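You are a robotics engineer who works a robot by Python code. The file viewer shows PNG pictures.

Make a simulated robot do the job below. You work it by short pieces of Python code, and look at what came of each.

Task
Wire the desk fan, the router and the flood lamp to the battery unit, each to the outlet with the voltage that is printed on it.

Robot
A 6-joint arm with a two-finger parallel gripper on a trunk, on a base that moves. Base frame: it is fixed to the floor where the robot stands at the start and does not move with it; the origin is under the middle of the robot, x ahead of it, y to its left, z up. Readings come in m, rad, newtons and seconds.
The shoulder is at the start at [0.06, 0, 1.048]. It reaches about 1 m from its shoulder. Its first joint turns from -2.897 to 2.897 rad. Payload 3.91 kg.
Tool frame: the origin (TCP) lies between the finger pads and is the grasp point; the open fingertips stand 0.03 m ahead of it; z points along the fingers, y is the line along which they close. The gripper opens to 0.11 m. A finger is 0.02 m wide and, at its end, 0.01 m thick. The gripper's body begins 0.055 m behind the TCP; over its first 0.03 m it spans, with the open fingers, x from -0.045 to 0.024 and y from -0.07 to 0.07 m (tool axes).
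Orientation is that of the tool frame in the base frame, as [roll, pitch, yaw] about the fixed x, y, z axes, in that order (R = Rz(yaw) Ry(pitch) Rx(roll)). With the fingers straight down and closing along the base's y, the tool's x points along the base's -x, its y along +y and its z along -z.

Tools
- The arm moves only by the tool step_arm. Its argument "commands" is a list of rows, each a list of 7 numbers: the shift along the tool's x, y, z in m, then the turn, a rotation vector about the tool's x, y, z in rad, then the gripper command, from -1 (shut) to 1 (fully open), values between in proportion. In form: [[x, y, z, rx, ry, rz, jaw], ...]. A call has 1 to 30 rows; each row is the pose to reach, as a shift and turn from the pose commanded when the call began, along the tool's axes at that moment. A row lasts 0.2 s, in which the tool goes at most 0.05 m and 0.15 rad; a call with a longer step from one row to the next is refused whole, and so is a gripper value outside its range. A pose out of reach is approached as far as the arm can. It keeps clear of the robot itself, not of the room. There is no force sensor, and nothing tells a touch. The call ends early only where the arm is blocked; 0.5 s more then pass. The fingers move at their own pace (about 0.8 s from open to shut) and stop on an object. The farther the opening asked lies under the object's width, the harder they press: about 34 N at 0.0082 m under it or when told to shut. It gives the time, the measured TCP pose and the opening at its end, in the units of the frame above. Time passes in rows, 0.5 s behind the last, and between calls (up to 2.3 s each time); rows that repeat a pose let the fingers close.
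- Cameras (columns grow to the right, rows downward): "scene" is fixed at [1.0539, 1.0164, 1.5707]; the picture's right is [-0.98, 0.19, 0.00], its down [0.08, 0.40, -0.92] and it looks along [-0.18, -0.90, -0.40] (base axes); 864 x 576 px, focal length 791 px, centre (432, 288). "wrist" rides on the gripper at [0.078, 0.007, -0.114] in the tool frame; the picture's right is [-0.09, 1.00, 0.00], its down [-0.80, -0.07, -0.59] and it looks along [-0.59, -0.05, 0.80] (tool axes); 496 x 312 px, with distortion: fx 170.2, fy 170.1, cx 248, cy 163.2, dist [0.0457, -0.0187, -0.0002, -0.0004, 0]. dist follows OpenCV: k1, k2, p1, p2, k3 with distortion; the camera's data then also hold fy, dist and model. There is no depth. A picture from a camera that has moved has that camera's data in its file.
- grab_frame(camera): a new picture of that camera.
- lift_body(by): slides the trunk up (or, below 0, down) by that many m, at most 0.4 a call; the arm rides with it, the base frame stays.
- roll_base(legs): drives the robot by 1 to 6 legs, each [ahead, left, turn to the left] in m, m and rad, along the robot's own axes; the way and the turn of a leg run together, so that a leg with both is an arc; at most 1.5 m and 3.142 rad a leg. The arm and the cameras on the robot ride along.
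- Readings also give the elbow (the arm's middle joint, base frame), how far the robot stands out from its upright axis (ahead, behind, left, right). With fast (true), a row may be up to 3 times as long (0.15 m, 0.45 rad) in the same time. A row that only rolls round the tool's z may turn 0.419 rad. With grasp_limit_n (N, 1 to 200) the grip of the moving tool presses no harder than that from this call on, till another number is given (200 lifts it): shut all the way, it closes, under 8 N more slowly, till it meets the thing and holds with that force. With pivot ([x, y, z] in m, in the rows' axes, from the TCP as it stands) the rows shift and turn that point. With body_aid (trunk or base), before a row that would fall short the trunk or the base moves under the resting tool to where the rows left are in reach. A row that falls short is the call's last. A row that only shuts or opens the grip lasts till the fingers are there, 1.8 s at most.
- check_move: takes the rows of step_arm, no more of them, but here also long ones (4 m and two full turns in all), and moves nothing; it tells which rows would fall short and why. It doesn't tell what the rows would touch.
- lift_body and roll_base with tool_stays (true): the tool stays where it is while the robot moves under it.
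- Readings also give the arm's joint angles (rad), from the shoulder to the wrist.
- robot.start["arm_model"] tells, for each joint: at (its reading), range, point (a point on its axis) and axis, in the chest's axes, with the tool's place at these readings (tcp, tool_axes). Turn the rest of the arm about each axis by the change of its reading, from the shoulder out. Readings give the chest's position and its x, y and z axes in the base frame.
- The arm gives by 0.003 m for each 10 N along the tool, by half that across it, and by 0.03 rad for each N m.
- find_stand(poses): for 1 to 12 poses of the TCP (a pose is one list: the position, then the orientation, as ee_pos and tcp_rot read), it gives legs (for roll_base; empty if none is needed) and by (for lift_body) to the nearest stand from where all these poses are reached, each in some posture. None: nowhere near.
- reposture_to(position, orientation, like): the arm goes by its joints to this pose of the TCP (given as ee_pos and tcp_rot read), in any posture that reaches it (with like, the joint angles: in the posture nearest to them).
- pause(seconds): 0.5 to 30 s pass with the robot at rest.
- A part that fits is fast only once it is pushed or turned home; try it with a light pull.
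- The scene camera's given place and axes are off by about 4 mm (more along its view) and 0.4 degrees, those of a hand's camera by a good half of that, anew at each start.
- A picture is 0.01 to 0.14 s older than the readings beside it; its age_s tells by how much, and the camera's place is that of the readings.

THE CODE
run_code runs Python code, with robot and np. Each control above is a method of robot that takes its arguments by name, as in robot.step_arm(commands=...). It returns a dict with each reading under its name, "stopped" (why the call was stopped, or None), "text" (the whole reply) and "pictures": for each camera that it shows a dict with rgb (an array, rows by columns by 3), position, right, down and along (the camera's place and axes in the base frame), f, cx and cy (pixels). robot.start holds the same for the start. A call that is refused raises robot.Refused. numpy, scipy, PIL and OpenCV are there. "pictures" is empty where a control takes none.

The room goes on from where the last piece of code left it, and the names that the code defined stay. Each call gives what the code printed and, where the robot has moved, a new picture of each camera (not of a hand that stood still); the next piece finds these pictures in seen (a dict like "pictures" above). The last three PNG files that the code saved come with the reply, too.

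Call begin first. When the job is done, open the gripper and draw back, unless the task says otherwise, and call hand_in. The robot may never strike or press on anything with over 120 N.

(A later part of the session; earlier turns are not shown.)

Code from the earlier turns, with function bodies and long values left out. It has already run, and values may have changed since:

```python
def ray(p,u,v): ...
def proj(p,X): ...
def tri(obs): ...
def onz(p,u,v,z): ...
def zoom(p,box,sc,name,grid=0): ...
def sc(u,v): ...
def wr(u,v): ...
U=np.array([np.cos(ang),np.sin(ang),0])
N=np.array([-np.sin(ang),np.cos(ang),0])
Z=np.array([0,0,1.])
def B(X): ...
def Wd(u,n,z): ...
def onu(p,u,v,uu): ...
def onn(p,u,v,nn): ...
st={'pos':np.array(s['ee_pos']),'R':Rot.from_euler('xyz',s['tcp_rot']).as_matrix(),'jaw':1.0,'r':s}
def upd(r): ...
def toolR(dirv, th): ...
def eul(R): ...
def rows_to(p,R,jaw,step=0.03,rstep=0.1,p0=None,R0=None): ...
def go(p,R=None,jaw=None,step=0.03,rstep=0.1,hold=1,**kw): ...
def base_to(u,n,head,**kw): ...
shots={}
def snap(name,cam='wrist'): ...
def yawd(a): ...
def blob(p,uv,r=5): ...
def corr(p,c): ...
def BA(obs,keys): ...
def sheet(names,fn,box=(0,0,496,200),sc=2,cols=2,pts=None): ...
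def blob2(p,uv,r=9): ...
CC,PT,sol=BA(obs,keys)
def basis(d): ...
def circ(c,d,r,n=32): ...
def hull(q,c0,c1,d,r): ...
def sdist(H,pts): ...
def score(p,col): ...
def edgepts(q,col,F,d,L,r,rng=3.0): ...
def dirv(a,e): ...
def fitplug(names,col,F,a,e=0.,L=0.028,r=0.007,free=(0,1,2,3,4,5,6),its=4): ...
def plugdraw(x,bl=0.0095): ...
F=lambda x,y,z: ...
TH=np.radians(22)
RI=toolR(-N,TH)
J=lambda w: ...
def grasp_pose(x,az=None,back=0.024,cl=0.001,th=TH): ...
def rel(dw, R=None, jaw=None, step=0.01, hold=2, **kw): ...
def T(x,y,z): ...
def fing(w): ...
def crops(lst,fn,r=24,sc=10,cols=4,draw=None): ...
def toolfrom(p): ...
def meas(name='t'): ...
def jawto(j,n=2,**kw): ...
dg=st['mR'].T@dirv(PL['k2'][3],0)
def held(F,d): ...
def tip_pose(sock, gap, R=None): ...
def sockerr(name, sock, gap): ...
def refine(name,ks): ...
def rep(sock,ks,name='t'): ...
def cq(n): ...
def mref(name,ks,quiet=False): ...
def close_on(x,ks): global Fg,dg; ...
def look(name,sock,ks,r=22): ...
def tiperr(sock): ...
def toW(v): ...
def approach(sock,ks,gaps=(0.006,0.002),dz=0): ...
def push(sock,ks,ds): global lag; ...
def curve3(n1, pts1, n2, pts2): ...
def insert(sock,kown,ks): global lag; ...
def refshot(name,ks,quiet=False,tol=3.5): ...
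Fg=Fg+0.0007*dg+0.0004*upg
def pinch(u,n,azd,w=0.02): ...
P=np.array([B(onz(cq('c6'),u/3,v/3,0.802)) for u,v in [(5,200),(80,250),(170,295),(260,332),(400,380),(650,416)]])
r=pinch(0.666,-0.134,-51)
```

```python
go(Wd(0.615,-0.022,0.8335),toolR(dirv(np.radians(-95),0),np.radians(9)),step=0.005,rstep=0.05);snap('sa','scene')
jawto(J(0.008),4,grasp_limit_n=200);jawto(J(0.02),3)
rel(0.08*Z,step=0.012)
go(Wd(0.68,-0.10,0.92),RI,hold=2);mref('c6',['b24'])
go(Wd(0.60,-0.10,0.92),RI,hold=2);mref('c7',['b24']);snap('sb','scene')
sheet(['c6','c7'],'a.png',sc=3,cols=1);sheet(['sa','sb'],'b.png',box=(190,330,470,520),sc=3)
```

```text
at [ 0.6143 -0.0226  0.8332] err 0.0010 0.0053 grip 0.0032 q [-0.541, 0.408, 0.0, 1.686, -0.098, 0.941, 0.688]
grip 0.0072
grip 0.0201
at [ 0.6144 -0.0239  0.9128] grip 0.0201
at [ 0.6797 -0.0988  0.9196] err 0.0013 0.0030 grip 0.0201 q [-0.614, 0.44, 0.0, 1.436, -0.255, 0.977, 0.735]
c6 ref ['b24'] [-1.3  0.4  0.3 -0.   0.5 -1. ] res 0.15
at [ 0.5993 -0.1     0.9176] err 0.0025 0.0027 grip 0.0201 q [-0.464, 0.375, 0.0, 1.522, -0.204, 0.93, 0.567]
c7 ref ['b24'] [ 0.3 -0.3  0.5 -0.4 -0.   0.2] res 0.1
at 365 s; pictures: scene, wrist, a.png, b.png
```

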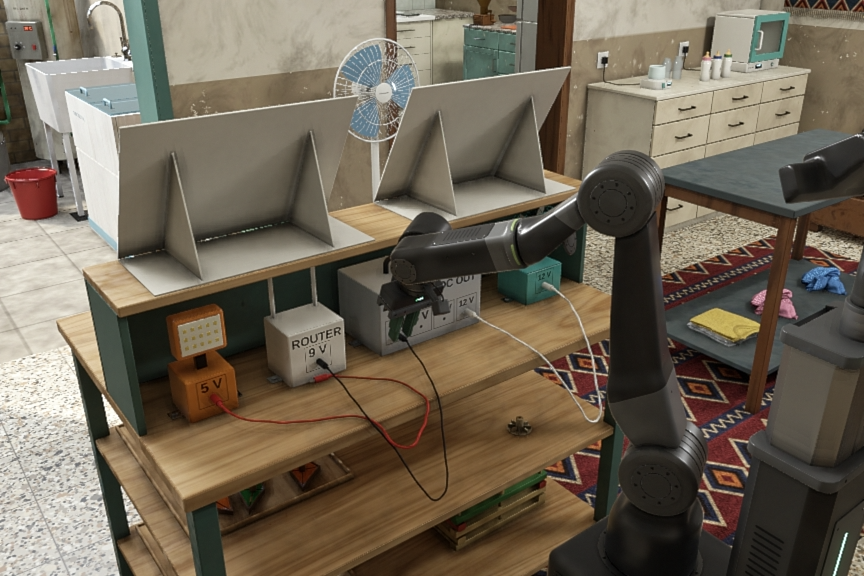

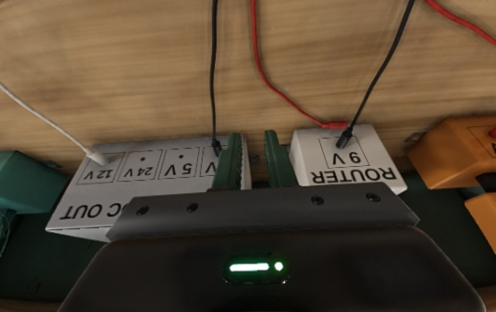

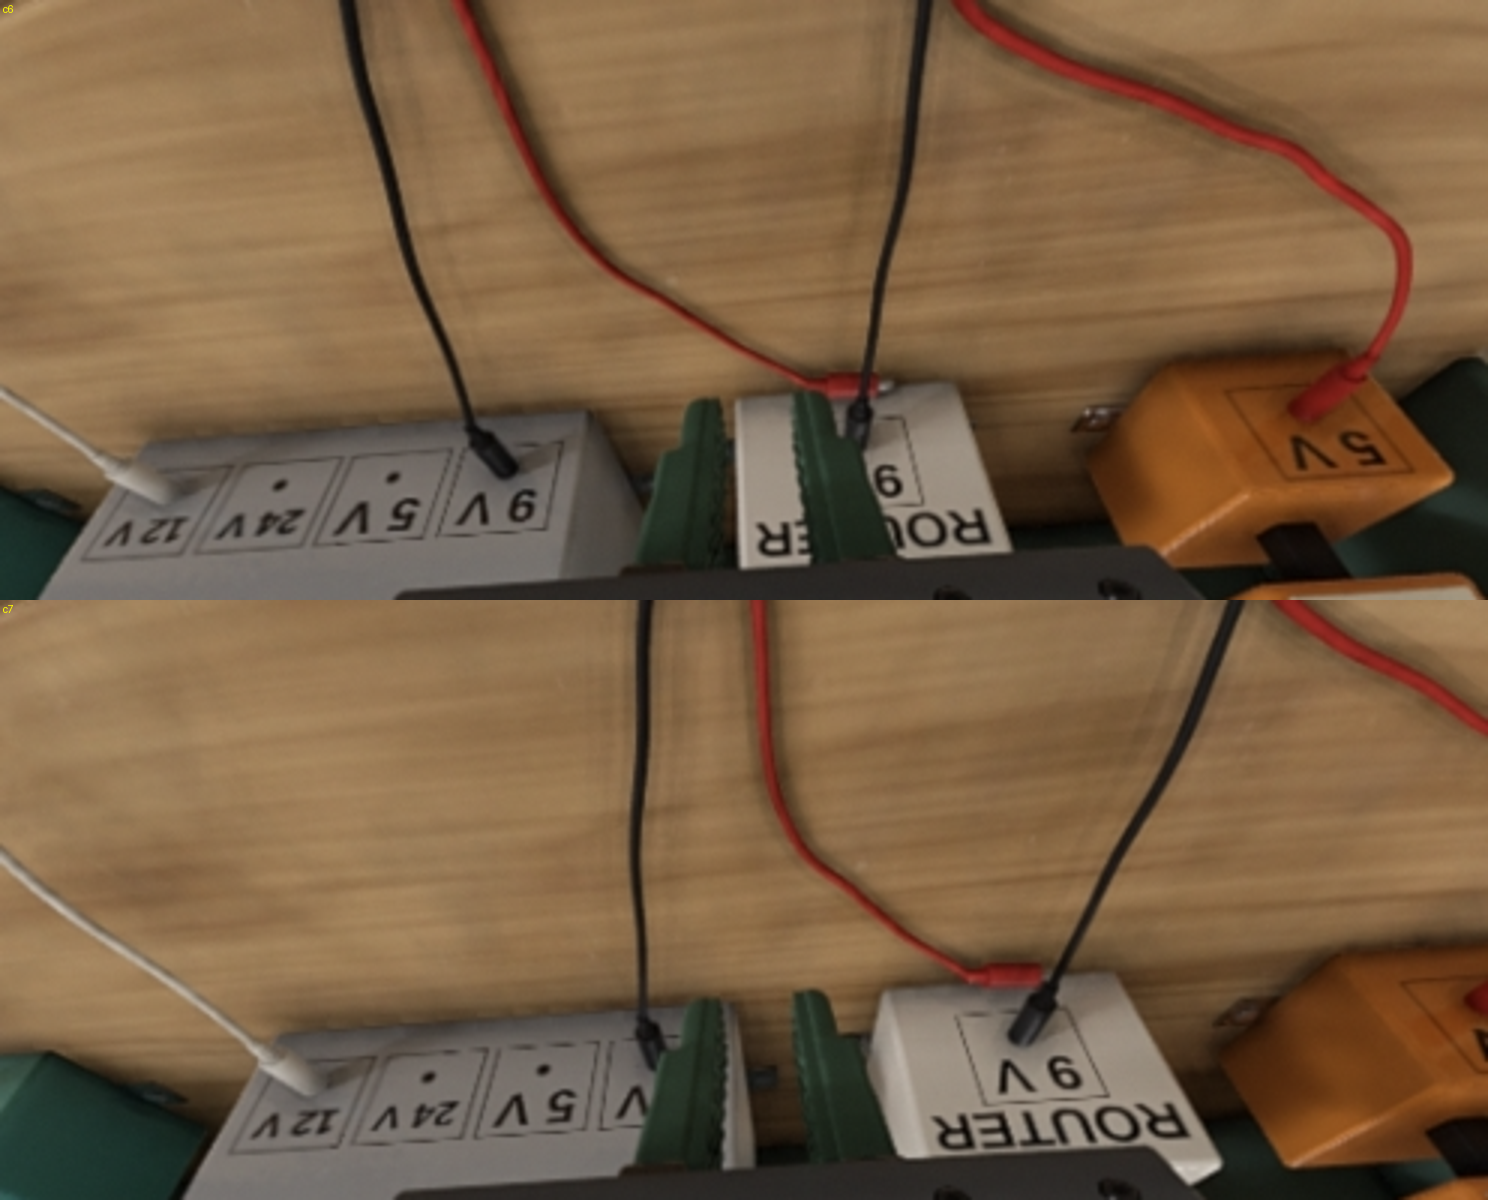

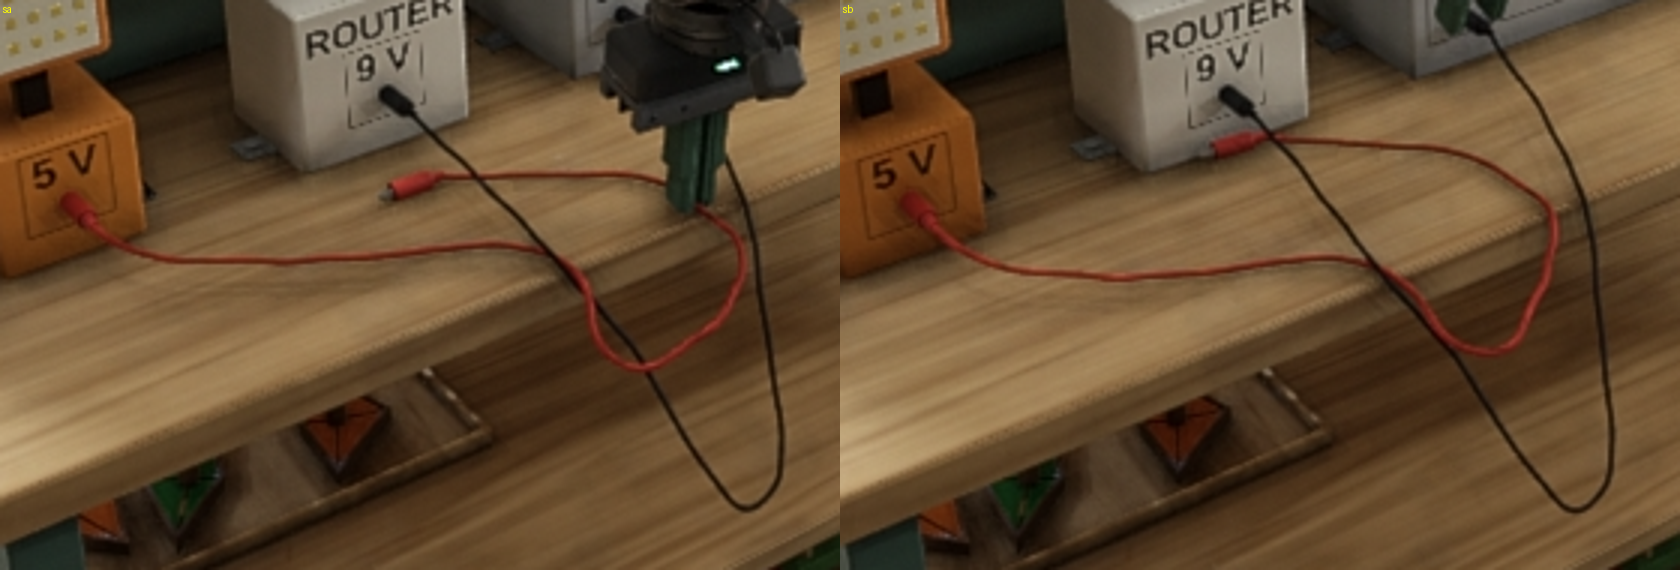

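```python
P=np.array([B(onz(cq('c7'),u/3,(v-600)/3,0.802)) for u,v in [(760,610),(765,740),(785,820),(815,865),(860,897),(910,937),(965,973)]]);print(P)
P2=np.array([B(onz(cq('c6'),u/3,v/3,0.802)) for u,v in [(465,10),(520,140),(570,225),(620,275),(680,313),(740,350),(805,383)]]);print(P2)
pt=(P[4]+P2[4])/2;d=(P[5]-P[3]+P2[5]-P2[3]);azd=np.degrees(np.arctan2(d[1],d[0]));print(pt,azd)
```

```text
[[ 0.6087 -0.0407  0.802 ]
 [ 0.6086 -0.0727  0.802 ]
 [ 0.615  -0.1002  0.802 ]
 [ 0.627  -0.1201  0.802 ]
 [ 0.6473 -0.1377  0.802 ]
 [ 0.6737 -0.1631  0.802 ]
 [ 0.7069 -0.1908  0.802 ]]
[[ 0.6089 -0.0341  0.802 ]
 [ 0.6092 -0.0664  0.802 ]
 [ 0.6147 -0.0957  0.802 ]
 [ 0.6271 -0.1183  0.802 ]
 [ 0.6482 -0.1399  0.802 ]
 [ 0.6733 -0.1648  0.802 ]
 [ 0.7058 -0.192   0.802 ]]
[ 0.6477 -0.1388  0.802 ] -43.95739666025881
at 365 s; pictures: none, as the robot has not moved
```

```python
r=pinch(0.6485,-0.1396,-46)
if r['grip_width']>0.002:
    rel(0.003*Z,step=0.004,hold=0)
    go(Wd(0.602,-0.040,0.8335),toolR(dirv(np.radians(-68),0),np.radians(9)),step=0.007);snap('sa','scene')
    jawto(J(0.008),4,grasp_limit_n=200);jawto(J(0.02),3)
    rel(0.08*Z,step=0.012)
    go(Wd(0.69,-0.11,0.91),RI,hold=2);mref('c6',['b24','b5'])
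    go(Wd(0.60,-0.11,0.91),RI,hold=2);mref('c7',['b24','b5']);snap('sb','scene')
    sheet(['c6','c7'],'a.png',sc=3,cols=1);sheet(['sa','sb'],'b.png',box=(190,330,470,520),sc=3)
```

```text
at [ 0.6484 -0.1399  0.8917] err 0.0013 0.0032 grip 0.0201 q [-0.431, 0.588, 0.0, 1.208, 0.063, 1.211, -0.349]
at [ 0.6491 -0.1387  0.8432] err 0.0012 0.0030 grip 0.0201 q [-0.431, 0.632, 0.0, 1.285, 0.066, 1.091, -0.354]
at [ 0.6468 -0.1371  0.8311] grip 0.0201
grip 0.0033
at [ 0.6467 -0.1393  0.8338] grip 0.0033
at [ 0.6027 -0.039   0.8337] err 0.0013 0.0104 grip 0.0033 q [-0.463, 0.421, 0.0, 1.649, 0.0, 0.927, 0.08]
grip 0.0088
grip 0.0199
at [ 0.602  -0.0393  0.9143] grip 0.0199
at [ 0.6911 -0.1096  0.9093] err 0.0013 0.0088 grip 0.0199 q [-0.616, 0.482, 0.0, 1.407, -0.248, 0.967, 0.733]
c6 ref ['b24', 'b5'] [ 0.   0.1 -0.   0.1 -0.  -0.1] res 0.05
at [ 0.5993 -0.1099  0.9104] err 0.0008 0.0054 grip 0.0199 q [-0.456, 0.405, 0.0, 1.508, -0.209, 0.913, 0.565]
c7 ref ['b24', 'b5'] [ 0.2 -0.2  0.4 -0.3 -0.   0.1] res 0.05
at 384 s; pictures: scene, wrist, a.png, b.png
```

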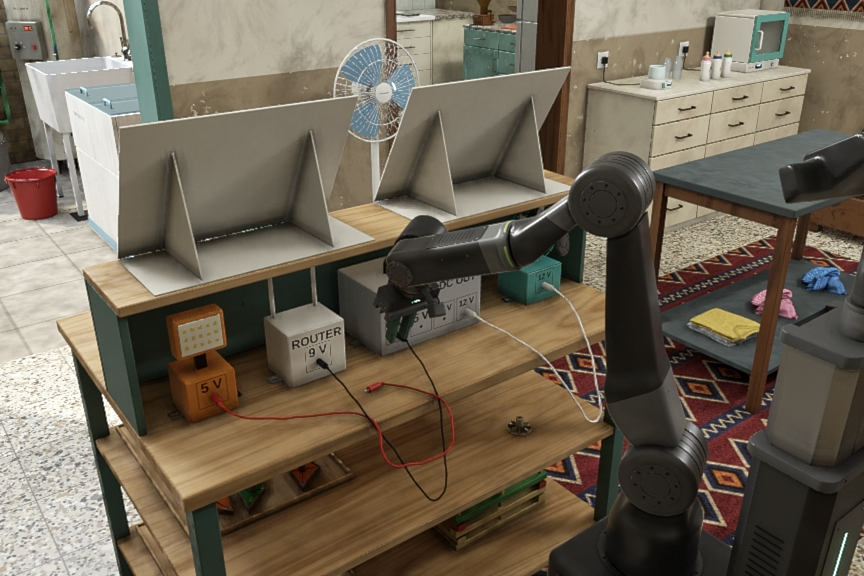

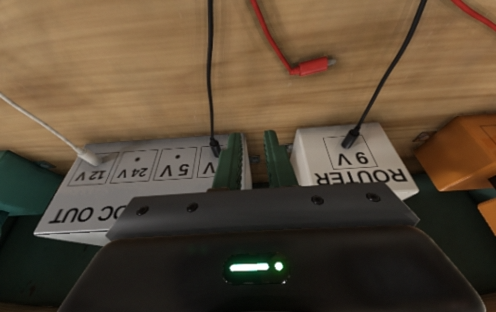

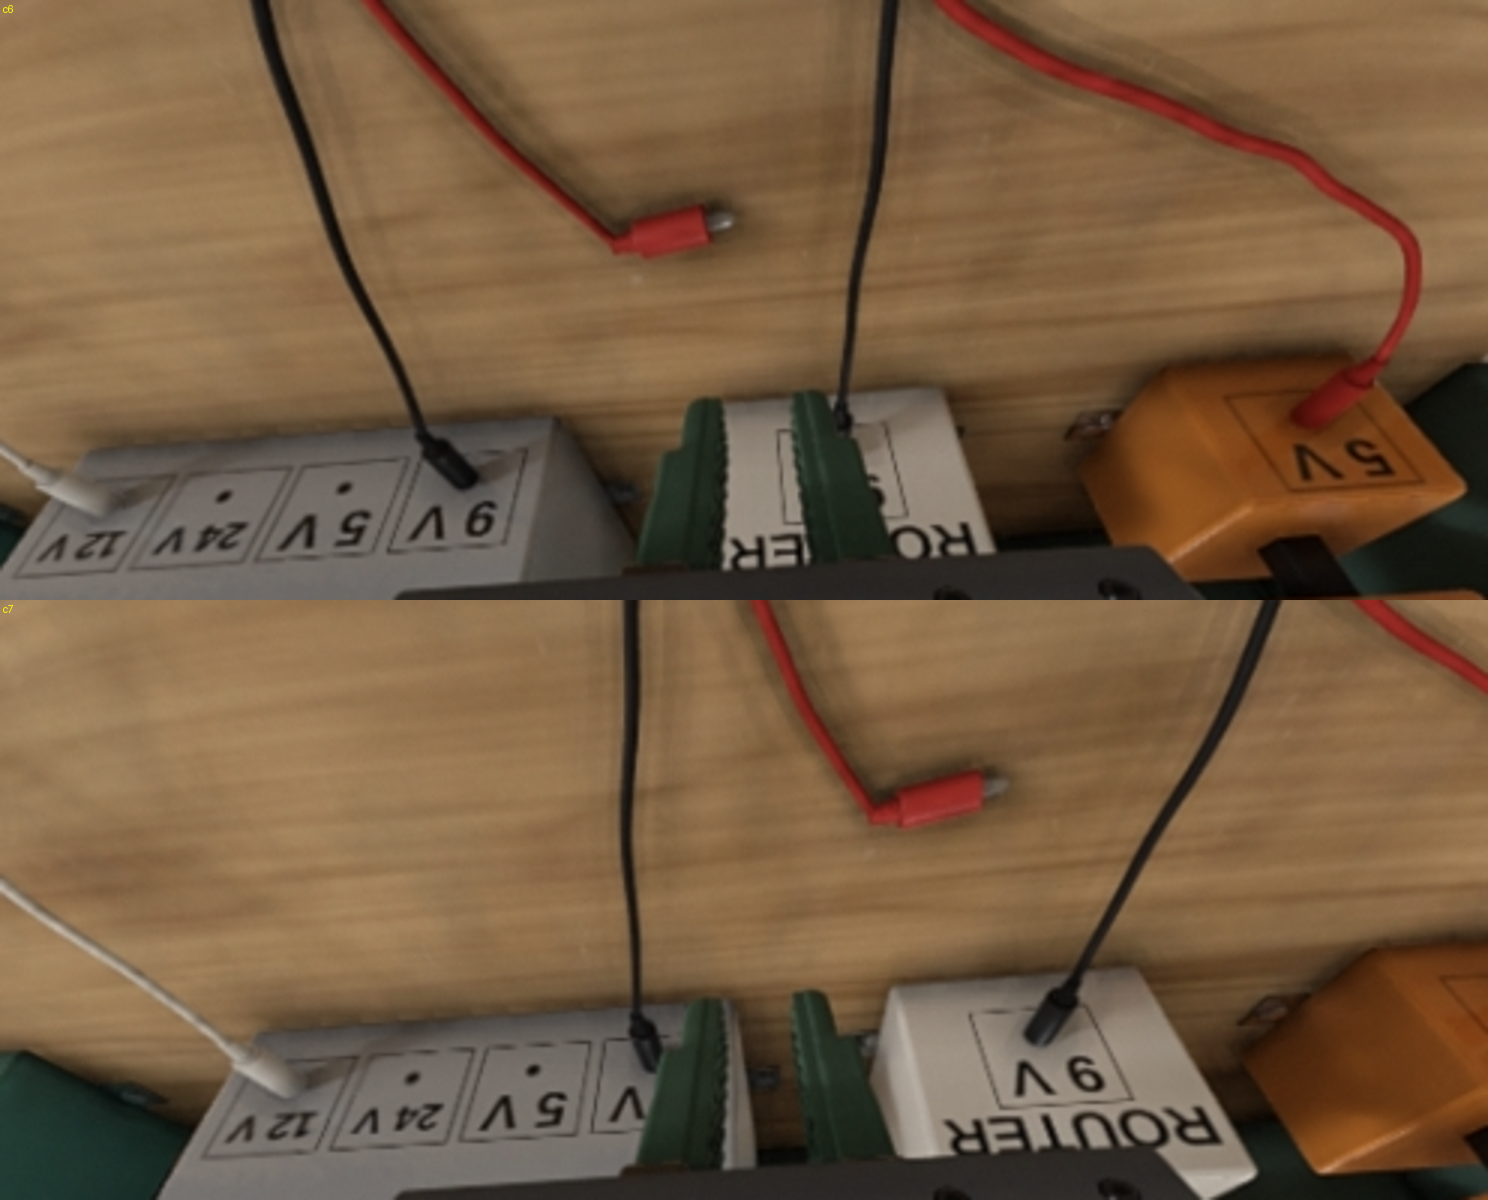

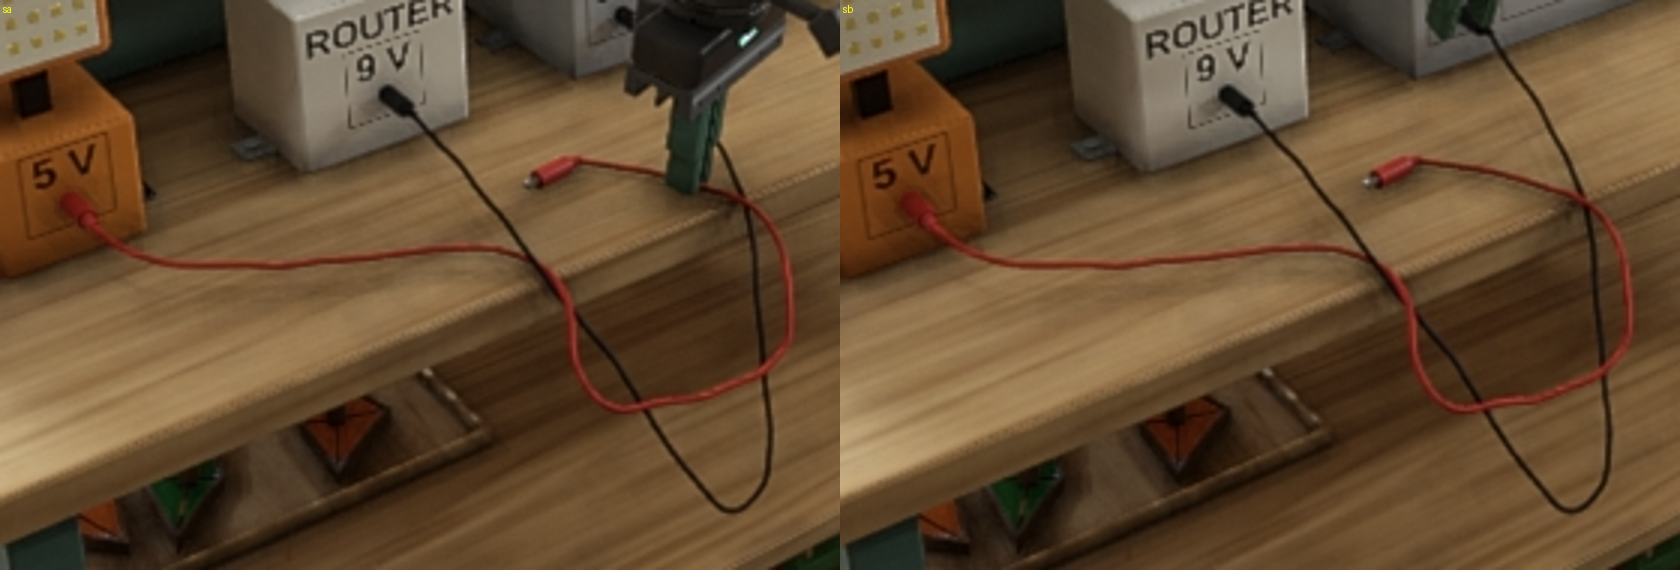

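```python
Fp,r1=tri([(cq('c6'),708/3,225/3),(cq('c7'),980/3,190/3)])
Rp,r2=tri([(cq('c6'),637/3,239/3),(cq('c7'),903/3,209/3)])
print(B(Fp),r1,B(Rp),r2)
d=Fp-Rp;d/=np.linalg.norm(d)
x=np.r_[Fp,np.arctan2(d@N,d@U),0,.0245,.006];x[2]=0.805
gp,gR=grasp_pose(x)
go(gp+0.065*Z,gR,jaw=J(0.03),hold=2);mref('c8',['b5'])
go(gp+0.025*Z,gR,step=0.012,hold=2);mref('g2',[]);snap('s2','scene')
x=fitplug(['c6','c7','c8','g2'],'r',x[:3],x[3],0,L=.0245,r=.0061,free=(0,1,2,3,4))
x[2]=0.8048
x=fitplug(['c6','c7','c8','g2'],'r',x[:3],x[3],0,L=.0245,r=.0061,free=(0,1,3))
gp,gR=grasp_pose(x);print(B(gp))
crops([(n,x[:3]-0.01*d) for n in ['c6','c7','c8','g2','s2']],'a.png',r=24,sc=8,cols=5,draw=plugdraw(x))
```

```text
[ 0.679  -0.1012  0.8059] [0.0001, 0.0001] [ 0.6535 -0.103   0.8082] [0.0003, 0.0003]
at [ 0.6532 -0.1023  0.8972] err 0.0008 0.0040 grip 0.0297 q [-0.34, 0.539, 0.0, 1.243, 0.396, 1.285, -1.388]
c8 ref [] [0. 0. 0. 0. 0. 0.] res None
at [ 0.651  -0.1015  0.8564] err 0.0026 0.0053 grip 0.0297 q [-0.34, 0.583, 0.0, 1.297, 0.401, 1.201, -1.426]
g2 ref [] [0. 0. 0. 0. 0. 0.] res None
r front [ 0.6784 -0.1017  0.804 ] az 7.7 el -0.8 L 0.0245 r 0.0061 res 0.22 [44, 45, 44, 43]
r front [ 0.6783 -0.1015  0.8048] az 8.0 el 0.0 L 0.0245 r 0.0061 res 0.30 [44, 45, 44, 43]
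[ 0.6525 -0.1051  0.832 ]
at 389 s; pictures: scene, wrist, a.png
```

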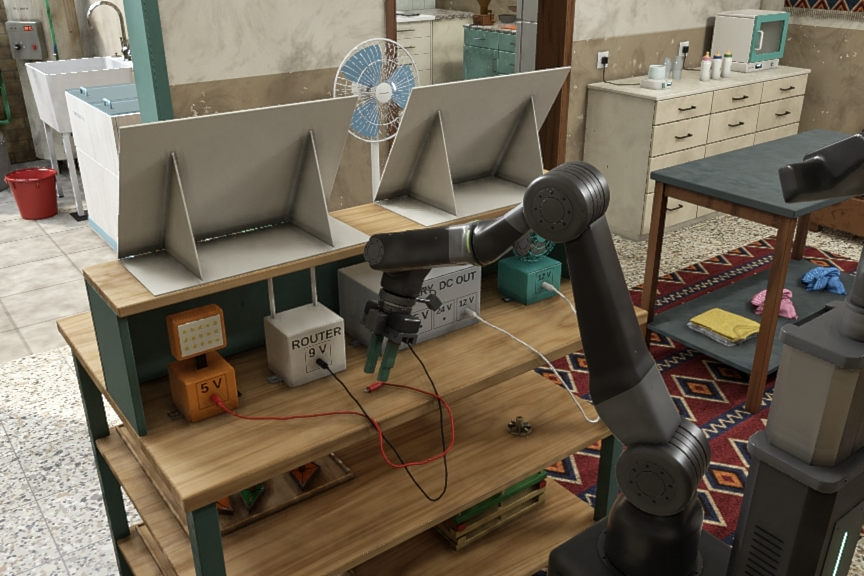

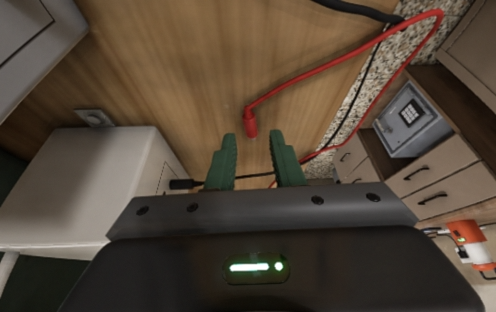

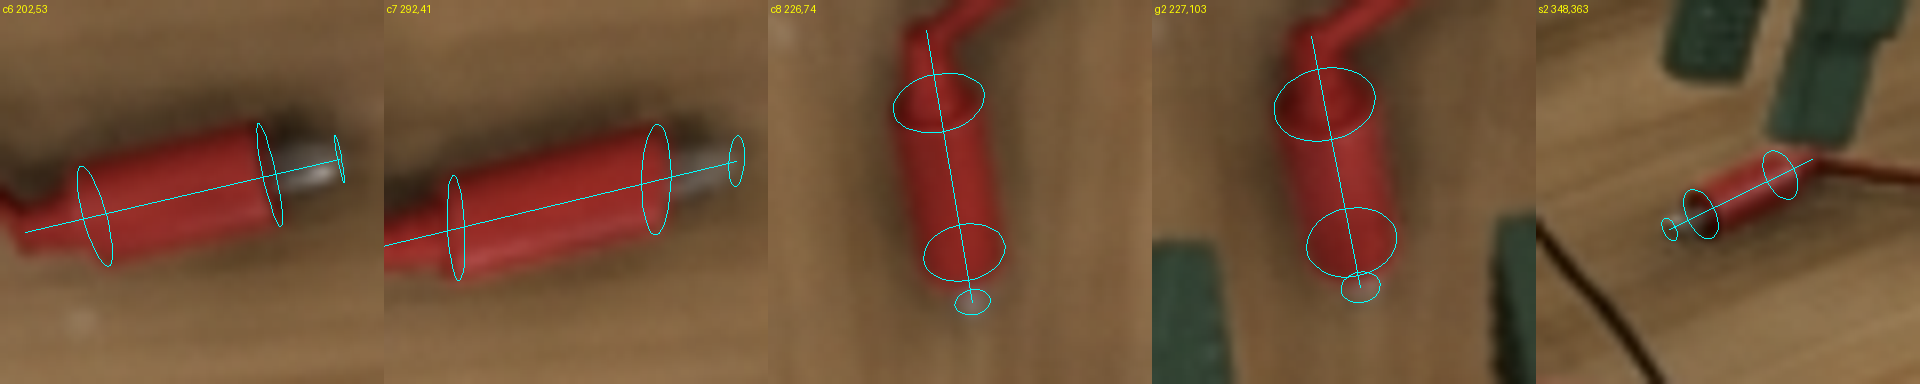

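```python
go(gp+0.008*Z,gR,step=0.008,hold=2);e=st['mpos'].copy();meas();pm=(e+st['mpos'])/2
rel(gp+0.0004*Z-pm,step=0.003,hold=1)
close_on(x,[])
rel(0.06*Z);meas('g4')
xh=held(Fg,dg);crops([('g4',xh[:3])],'b.png',r=22,sc=16,cols=1,draw=plugdraw(xh))
go(Wd(0.56,-0.10,0.90),toolR(yawd(30),TH),step=0.012,rstep=0.08)
go(tip_pose(PT['b5'],0.04)+0.03*Z,RI,step=0.012,rstep=0.08);meas()
go(tip_pose(PT['b5'],0.014),RI,step=0.008,hold=3)
look('j1',PT['b5'],['b5','b24'])
```

```text
at [ 0.6513 -0.1068  0.8399] err 0.0022 0.0031 grip 0.0297 q [-0.337, 0.616, 0.0, 1.293, 0.407, 1.197, -1.504]
at [ 0.6521 -0.1036  0.8321] grip 0.0297
grip 0.0117
g3 ref [] [0. 0. 0. 0. 0. 0.] res None
grasp at [ 0.6523 -0.104   0.8321]
[-0.0141 -0.001   0.035 ] [-0.9289  0.0029  0.3702]
at [ 0.6508 -0.1044  0.892 ] grip 0.0117
at [ 0.5609 -0.0981  0.8997] err 0.0021 0.0069 grip 0.0117 q [-0.291, 0.365, 0.0, 1.531, 0.119, 0.89, -0.284]
at [ 0.4848 -0.1233  0.8962] err 0.0018 0.0066 grip 0.0117 q [-0.206, 0.396, 0.0, 1.546, -0.11, 0.843, 0.274]
at [ 0.487  -0.1466  0.8646] err 0.0023 0.0043 grip 0.0117 q [-0.195, 0.483, 0.0, 1.518, -0.101, 0.787, 0.264]
j1 ref ['b5', 'b24'] [-1.2 -0.4  0.  -0.1  0.3 -0.4] res 0.09
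tip-sock (u,n,z) mm [ 0.9 15.7 -0.3] az -90.0 el 0.1
at 402 s; pictures: scene, wrist, b.png, a.png
```

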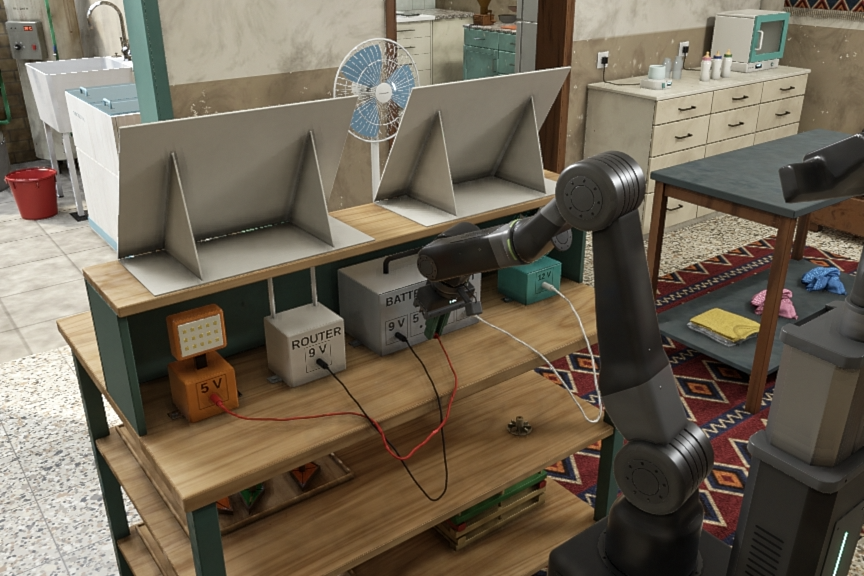

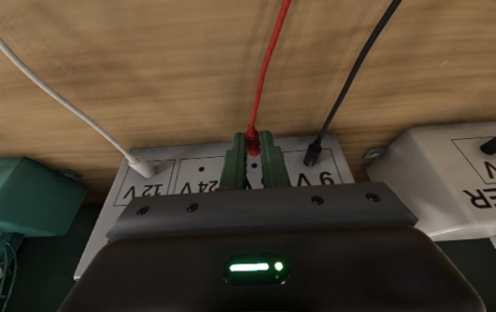

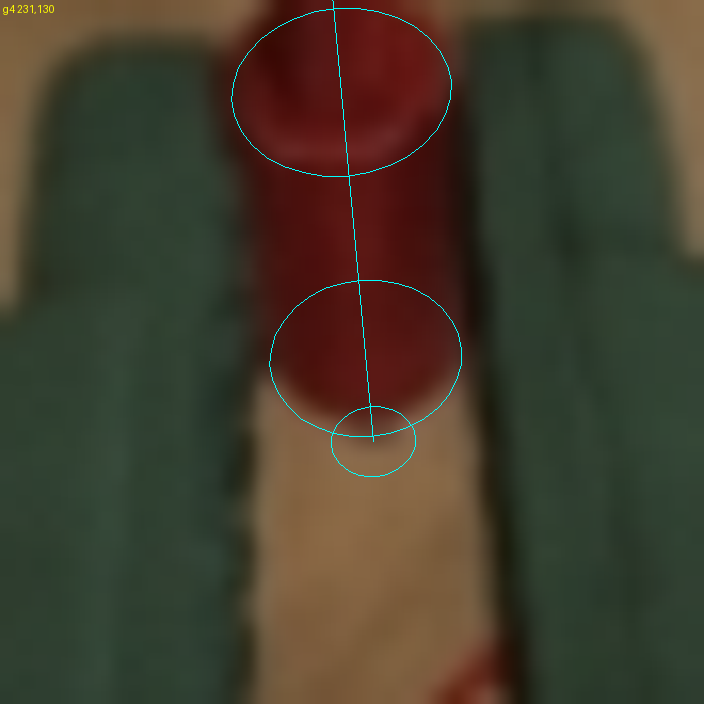

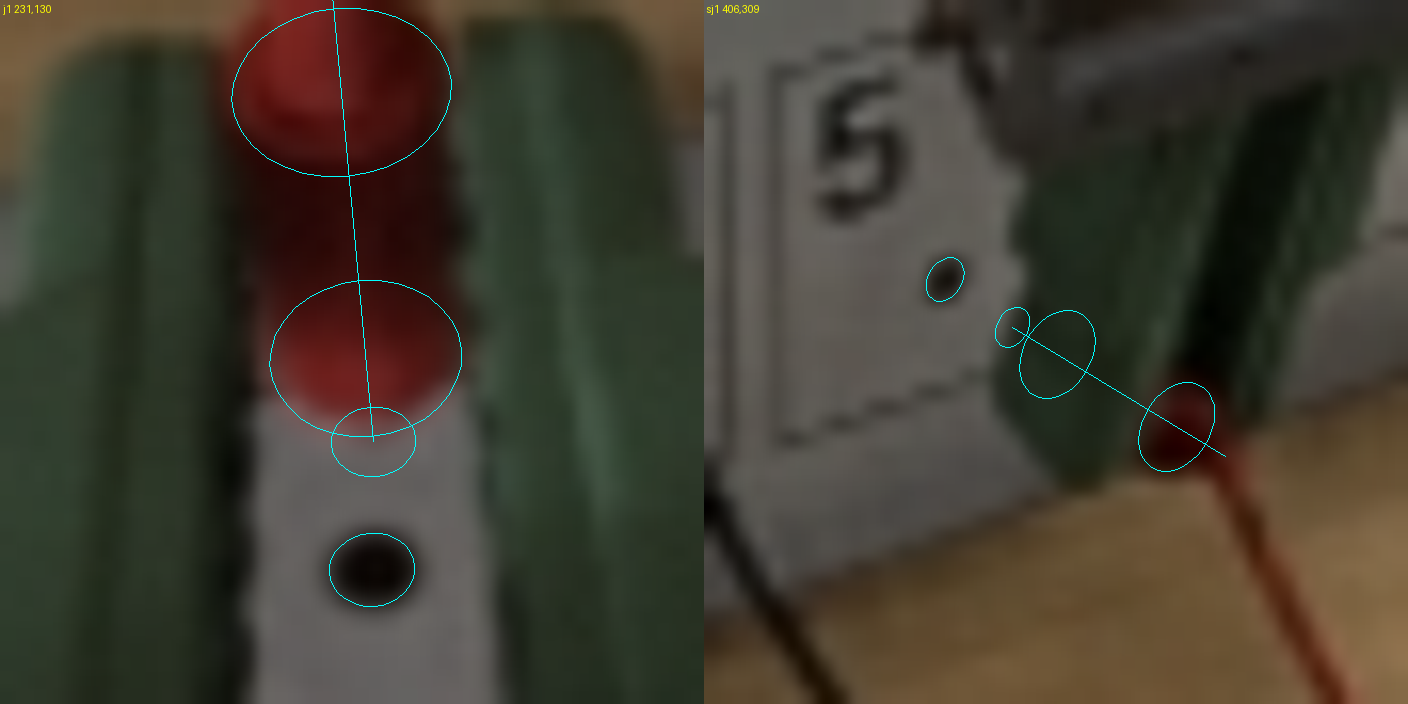

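```python
Fg=Fg-0.0005*dg-0.0003*(st['mR'].T@Z);Fg[1]=0
ks=['b24']
insert(PT['b5'],['b5'],ks)
```

```text
at [ 0.486  -0.1523  0.8662] grip 0.0117
   tip [-0.2 11.   0.2]
at [ 0.4855 -0.1541  0.8657] grip 0.0117
   tip [-0.2  8.4  0.5]
at [ 0.4862 -0.1622  0.8648] grip 0.0117
j2 ref ['b24'] [ 0.2 -0.1  0.2 -0.1 -0.   0.1] res 0.02
tip-sock (u,n,z) mm [ 0.7  1.5 -0.4] az -90.0 el 0.0
at [ 0.4856 -0.1631  0.8654] grip 0.0117
   tip [ 0.  -0.8  0.6] lag 0.8 el 0.04
at [ 0.4852 -0.1649  0.8657] grip 0.0117
   tip [ 0.1 -2.3  0.7] lag 2.2 el -0.13
at [ 0.486  -0.1672  0.8658] grip 0.0117
   tip [-0.1 -4.7  0.3] lag 2.8 el -0.45
at [ 0.4865 -0.1709  0.8667] grip 0.0117
   tip [-0.5 -9.2 -0.1] lag 1.3 el -0.37
at [ 0.4854 -0.1718  0.8661] grip 0.0117
   tip [ 0.2 -9.   0.9] lag 4.5 el -0.57
at [ 0.4855 -0.1719  0.8662] grip 0.0117
   tip [-0.2 -9.7  0.4] lag 5.8 el -0.81
j3 ref ['b24'] [ 0.4 -0.   0.  -0.  -0.1  0.1] res 0.03
tip-sock (u,n,z) mm [-0.2 -9.7  0.4] az -90.2 el -0.8
at 412 s; pictures: scene, wrist, b.png, a.png
```

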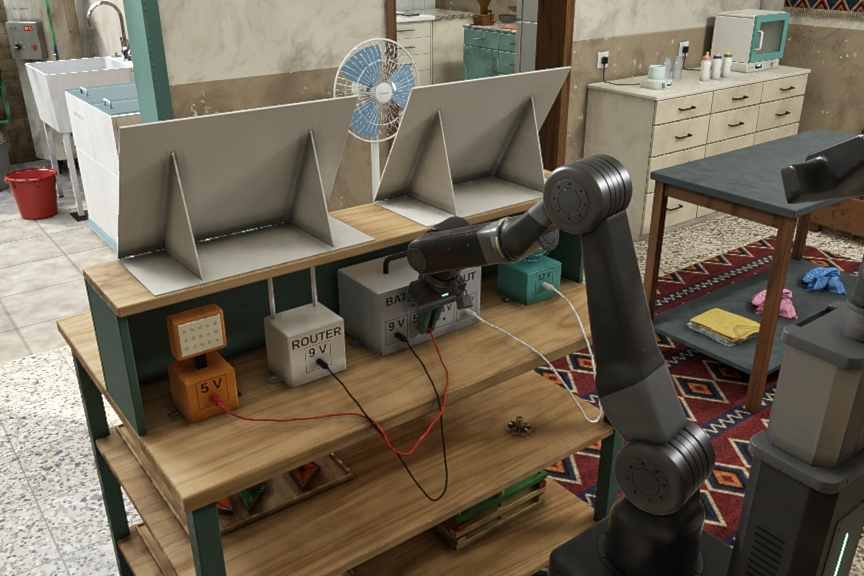

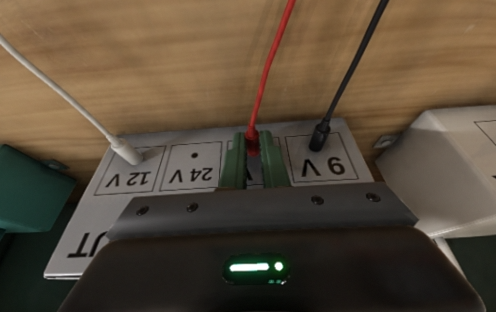

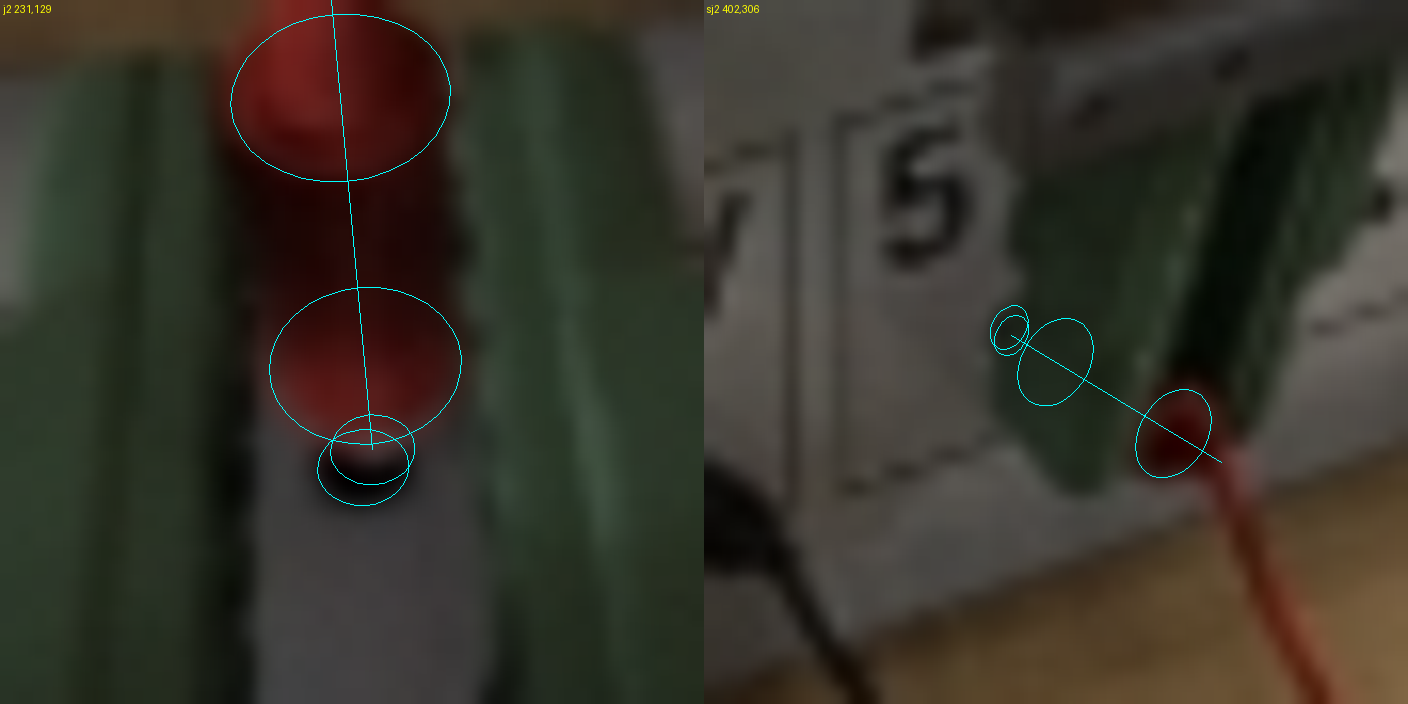

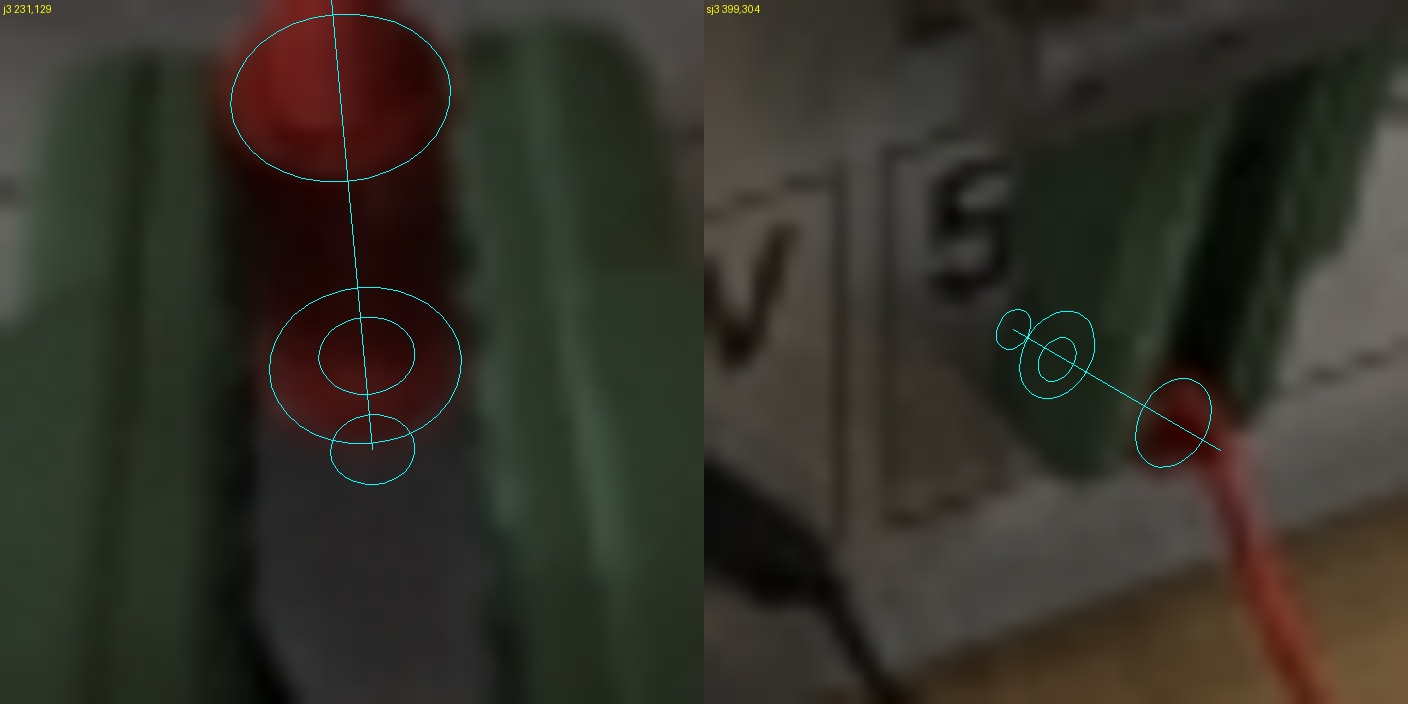

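```python
push(PT['b5'],ks,[0.007,-0.0045,0.003])
jawto(J(0.03),3)
rel(0.05*Z+0.025*N,step=0.012)
go(Wd(0.48,-0.09,0.93),RI,jaw=1.0)
lst=[]
for k,du,a in [('fan',-0.03,-75),('b12',-0.03,-75),('b5',-0.03,-75),('b9',0.03,75),('rou',0.03,75),('lamp',0.03,75)]:
    u=B(PT[k])[0]
    go(Wd(u+du,-0.10,0.915),toolR(yawd(a),np.radians(25)),hold=2);meas('f'+k);lst.append(('f'+k,PT[k]+0.012*N))
dr=[]
for k in ['fan','b12','b5','b9','rou','lamp']:
    dr+=[circ(PT[k],N,0.006),circ(PT[k]+0.025*N,N,0.006)]
crops(lst,'a.png',r=32,sc=8,cols=3,draw=lambda q:[c for c in dr if ((c-q['position'])@q['along']).min()>0.03])
crops(lst,'b.png',r=32,sc=8,cols=3)
```

```text
at [ 0.4855 -0.1715  0.8658] grip 0.0117
   tip [ 0.2 -9.2  0.8] lag -0.7 el 0.05
at [ 0.4853 -0.1717  0.866 ] grip 0.0117
   tip [-0.1 -9.7  0.4] lag 3.3 el -0.48
at [ 0.4854 -0.1716  0.8659] grip 0.0117
   tip [ -0.4 -10.4  -0.2] lag -0.3 el -0.16
grip 0.0295
at [ 0.4866 -0.149   0.9145] grip 0.0295
at [ 0.479  -0.0879  0.9302] err 0.0024 0.0070 grip 0.1098 q [-0.208, 0.286, 0.0, 1.581, -0.098, 0.918, 0.257]
at [ 0.1091 -0.0997  0.9148] err 0.0028 0.0059 grip 0.1098 q [0.403, 0.599, 0.0, 1.253, -0.403, 1.068, 1.063]
at [ 0.335 -0.101  0.916] err 0.0017 0.0097 grip 0.1098 q [-0.035, 0.457, 0.0, 1.477, -0.461, 1.168, 1.531]
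at [ 0.4545 -0.1008  0.9143] err 0.0019 0.0070 grip 0.1098 q [-0.286, 0.469, 0.0, 1.464, -0.457, 1.274, 1.747]
at [ 0.5751 -0.0988  0.914 ] err 0.0021 0.0098 grip 0.1098 q [-0.19, 0.435, 0.0, 1.351, 0.429, 1.196, -1.237]
at [ 0.7558 -0.0999  0.9159] err 0.0009 0.0016 grip 0.1098 q [-0.538, 0.536, 0.0, 1.216, 0.342, 1.103, -0.871]
at [ 0.9654 -0.0981  0.9151] err 0.0019 0.0015 grip 0.1098 q [-0.824, 0.801, 0.0, 0.796, 0.225, 1.171, -0.524]
at 439 s; pictures: scene, wrist, a.png, b.png
```

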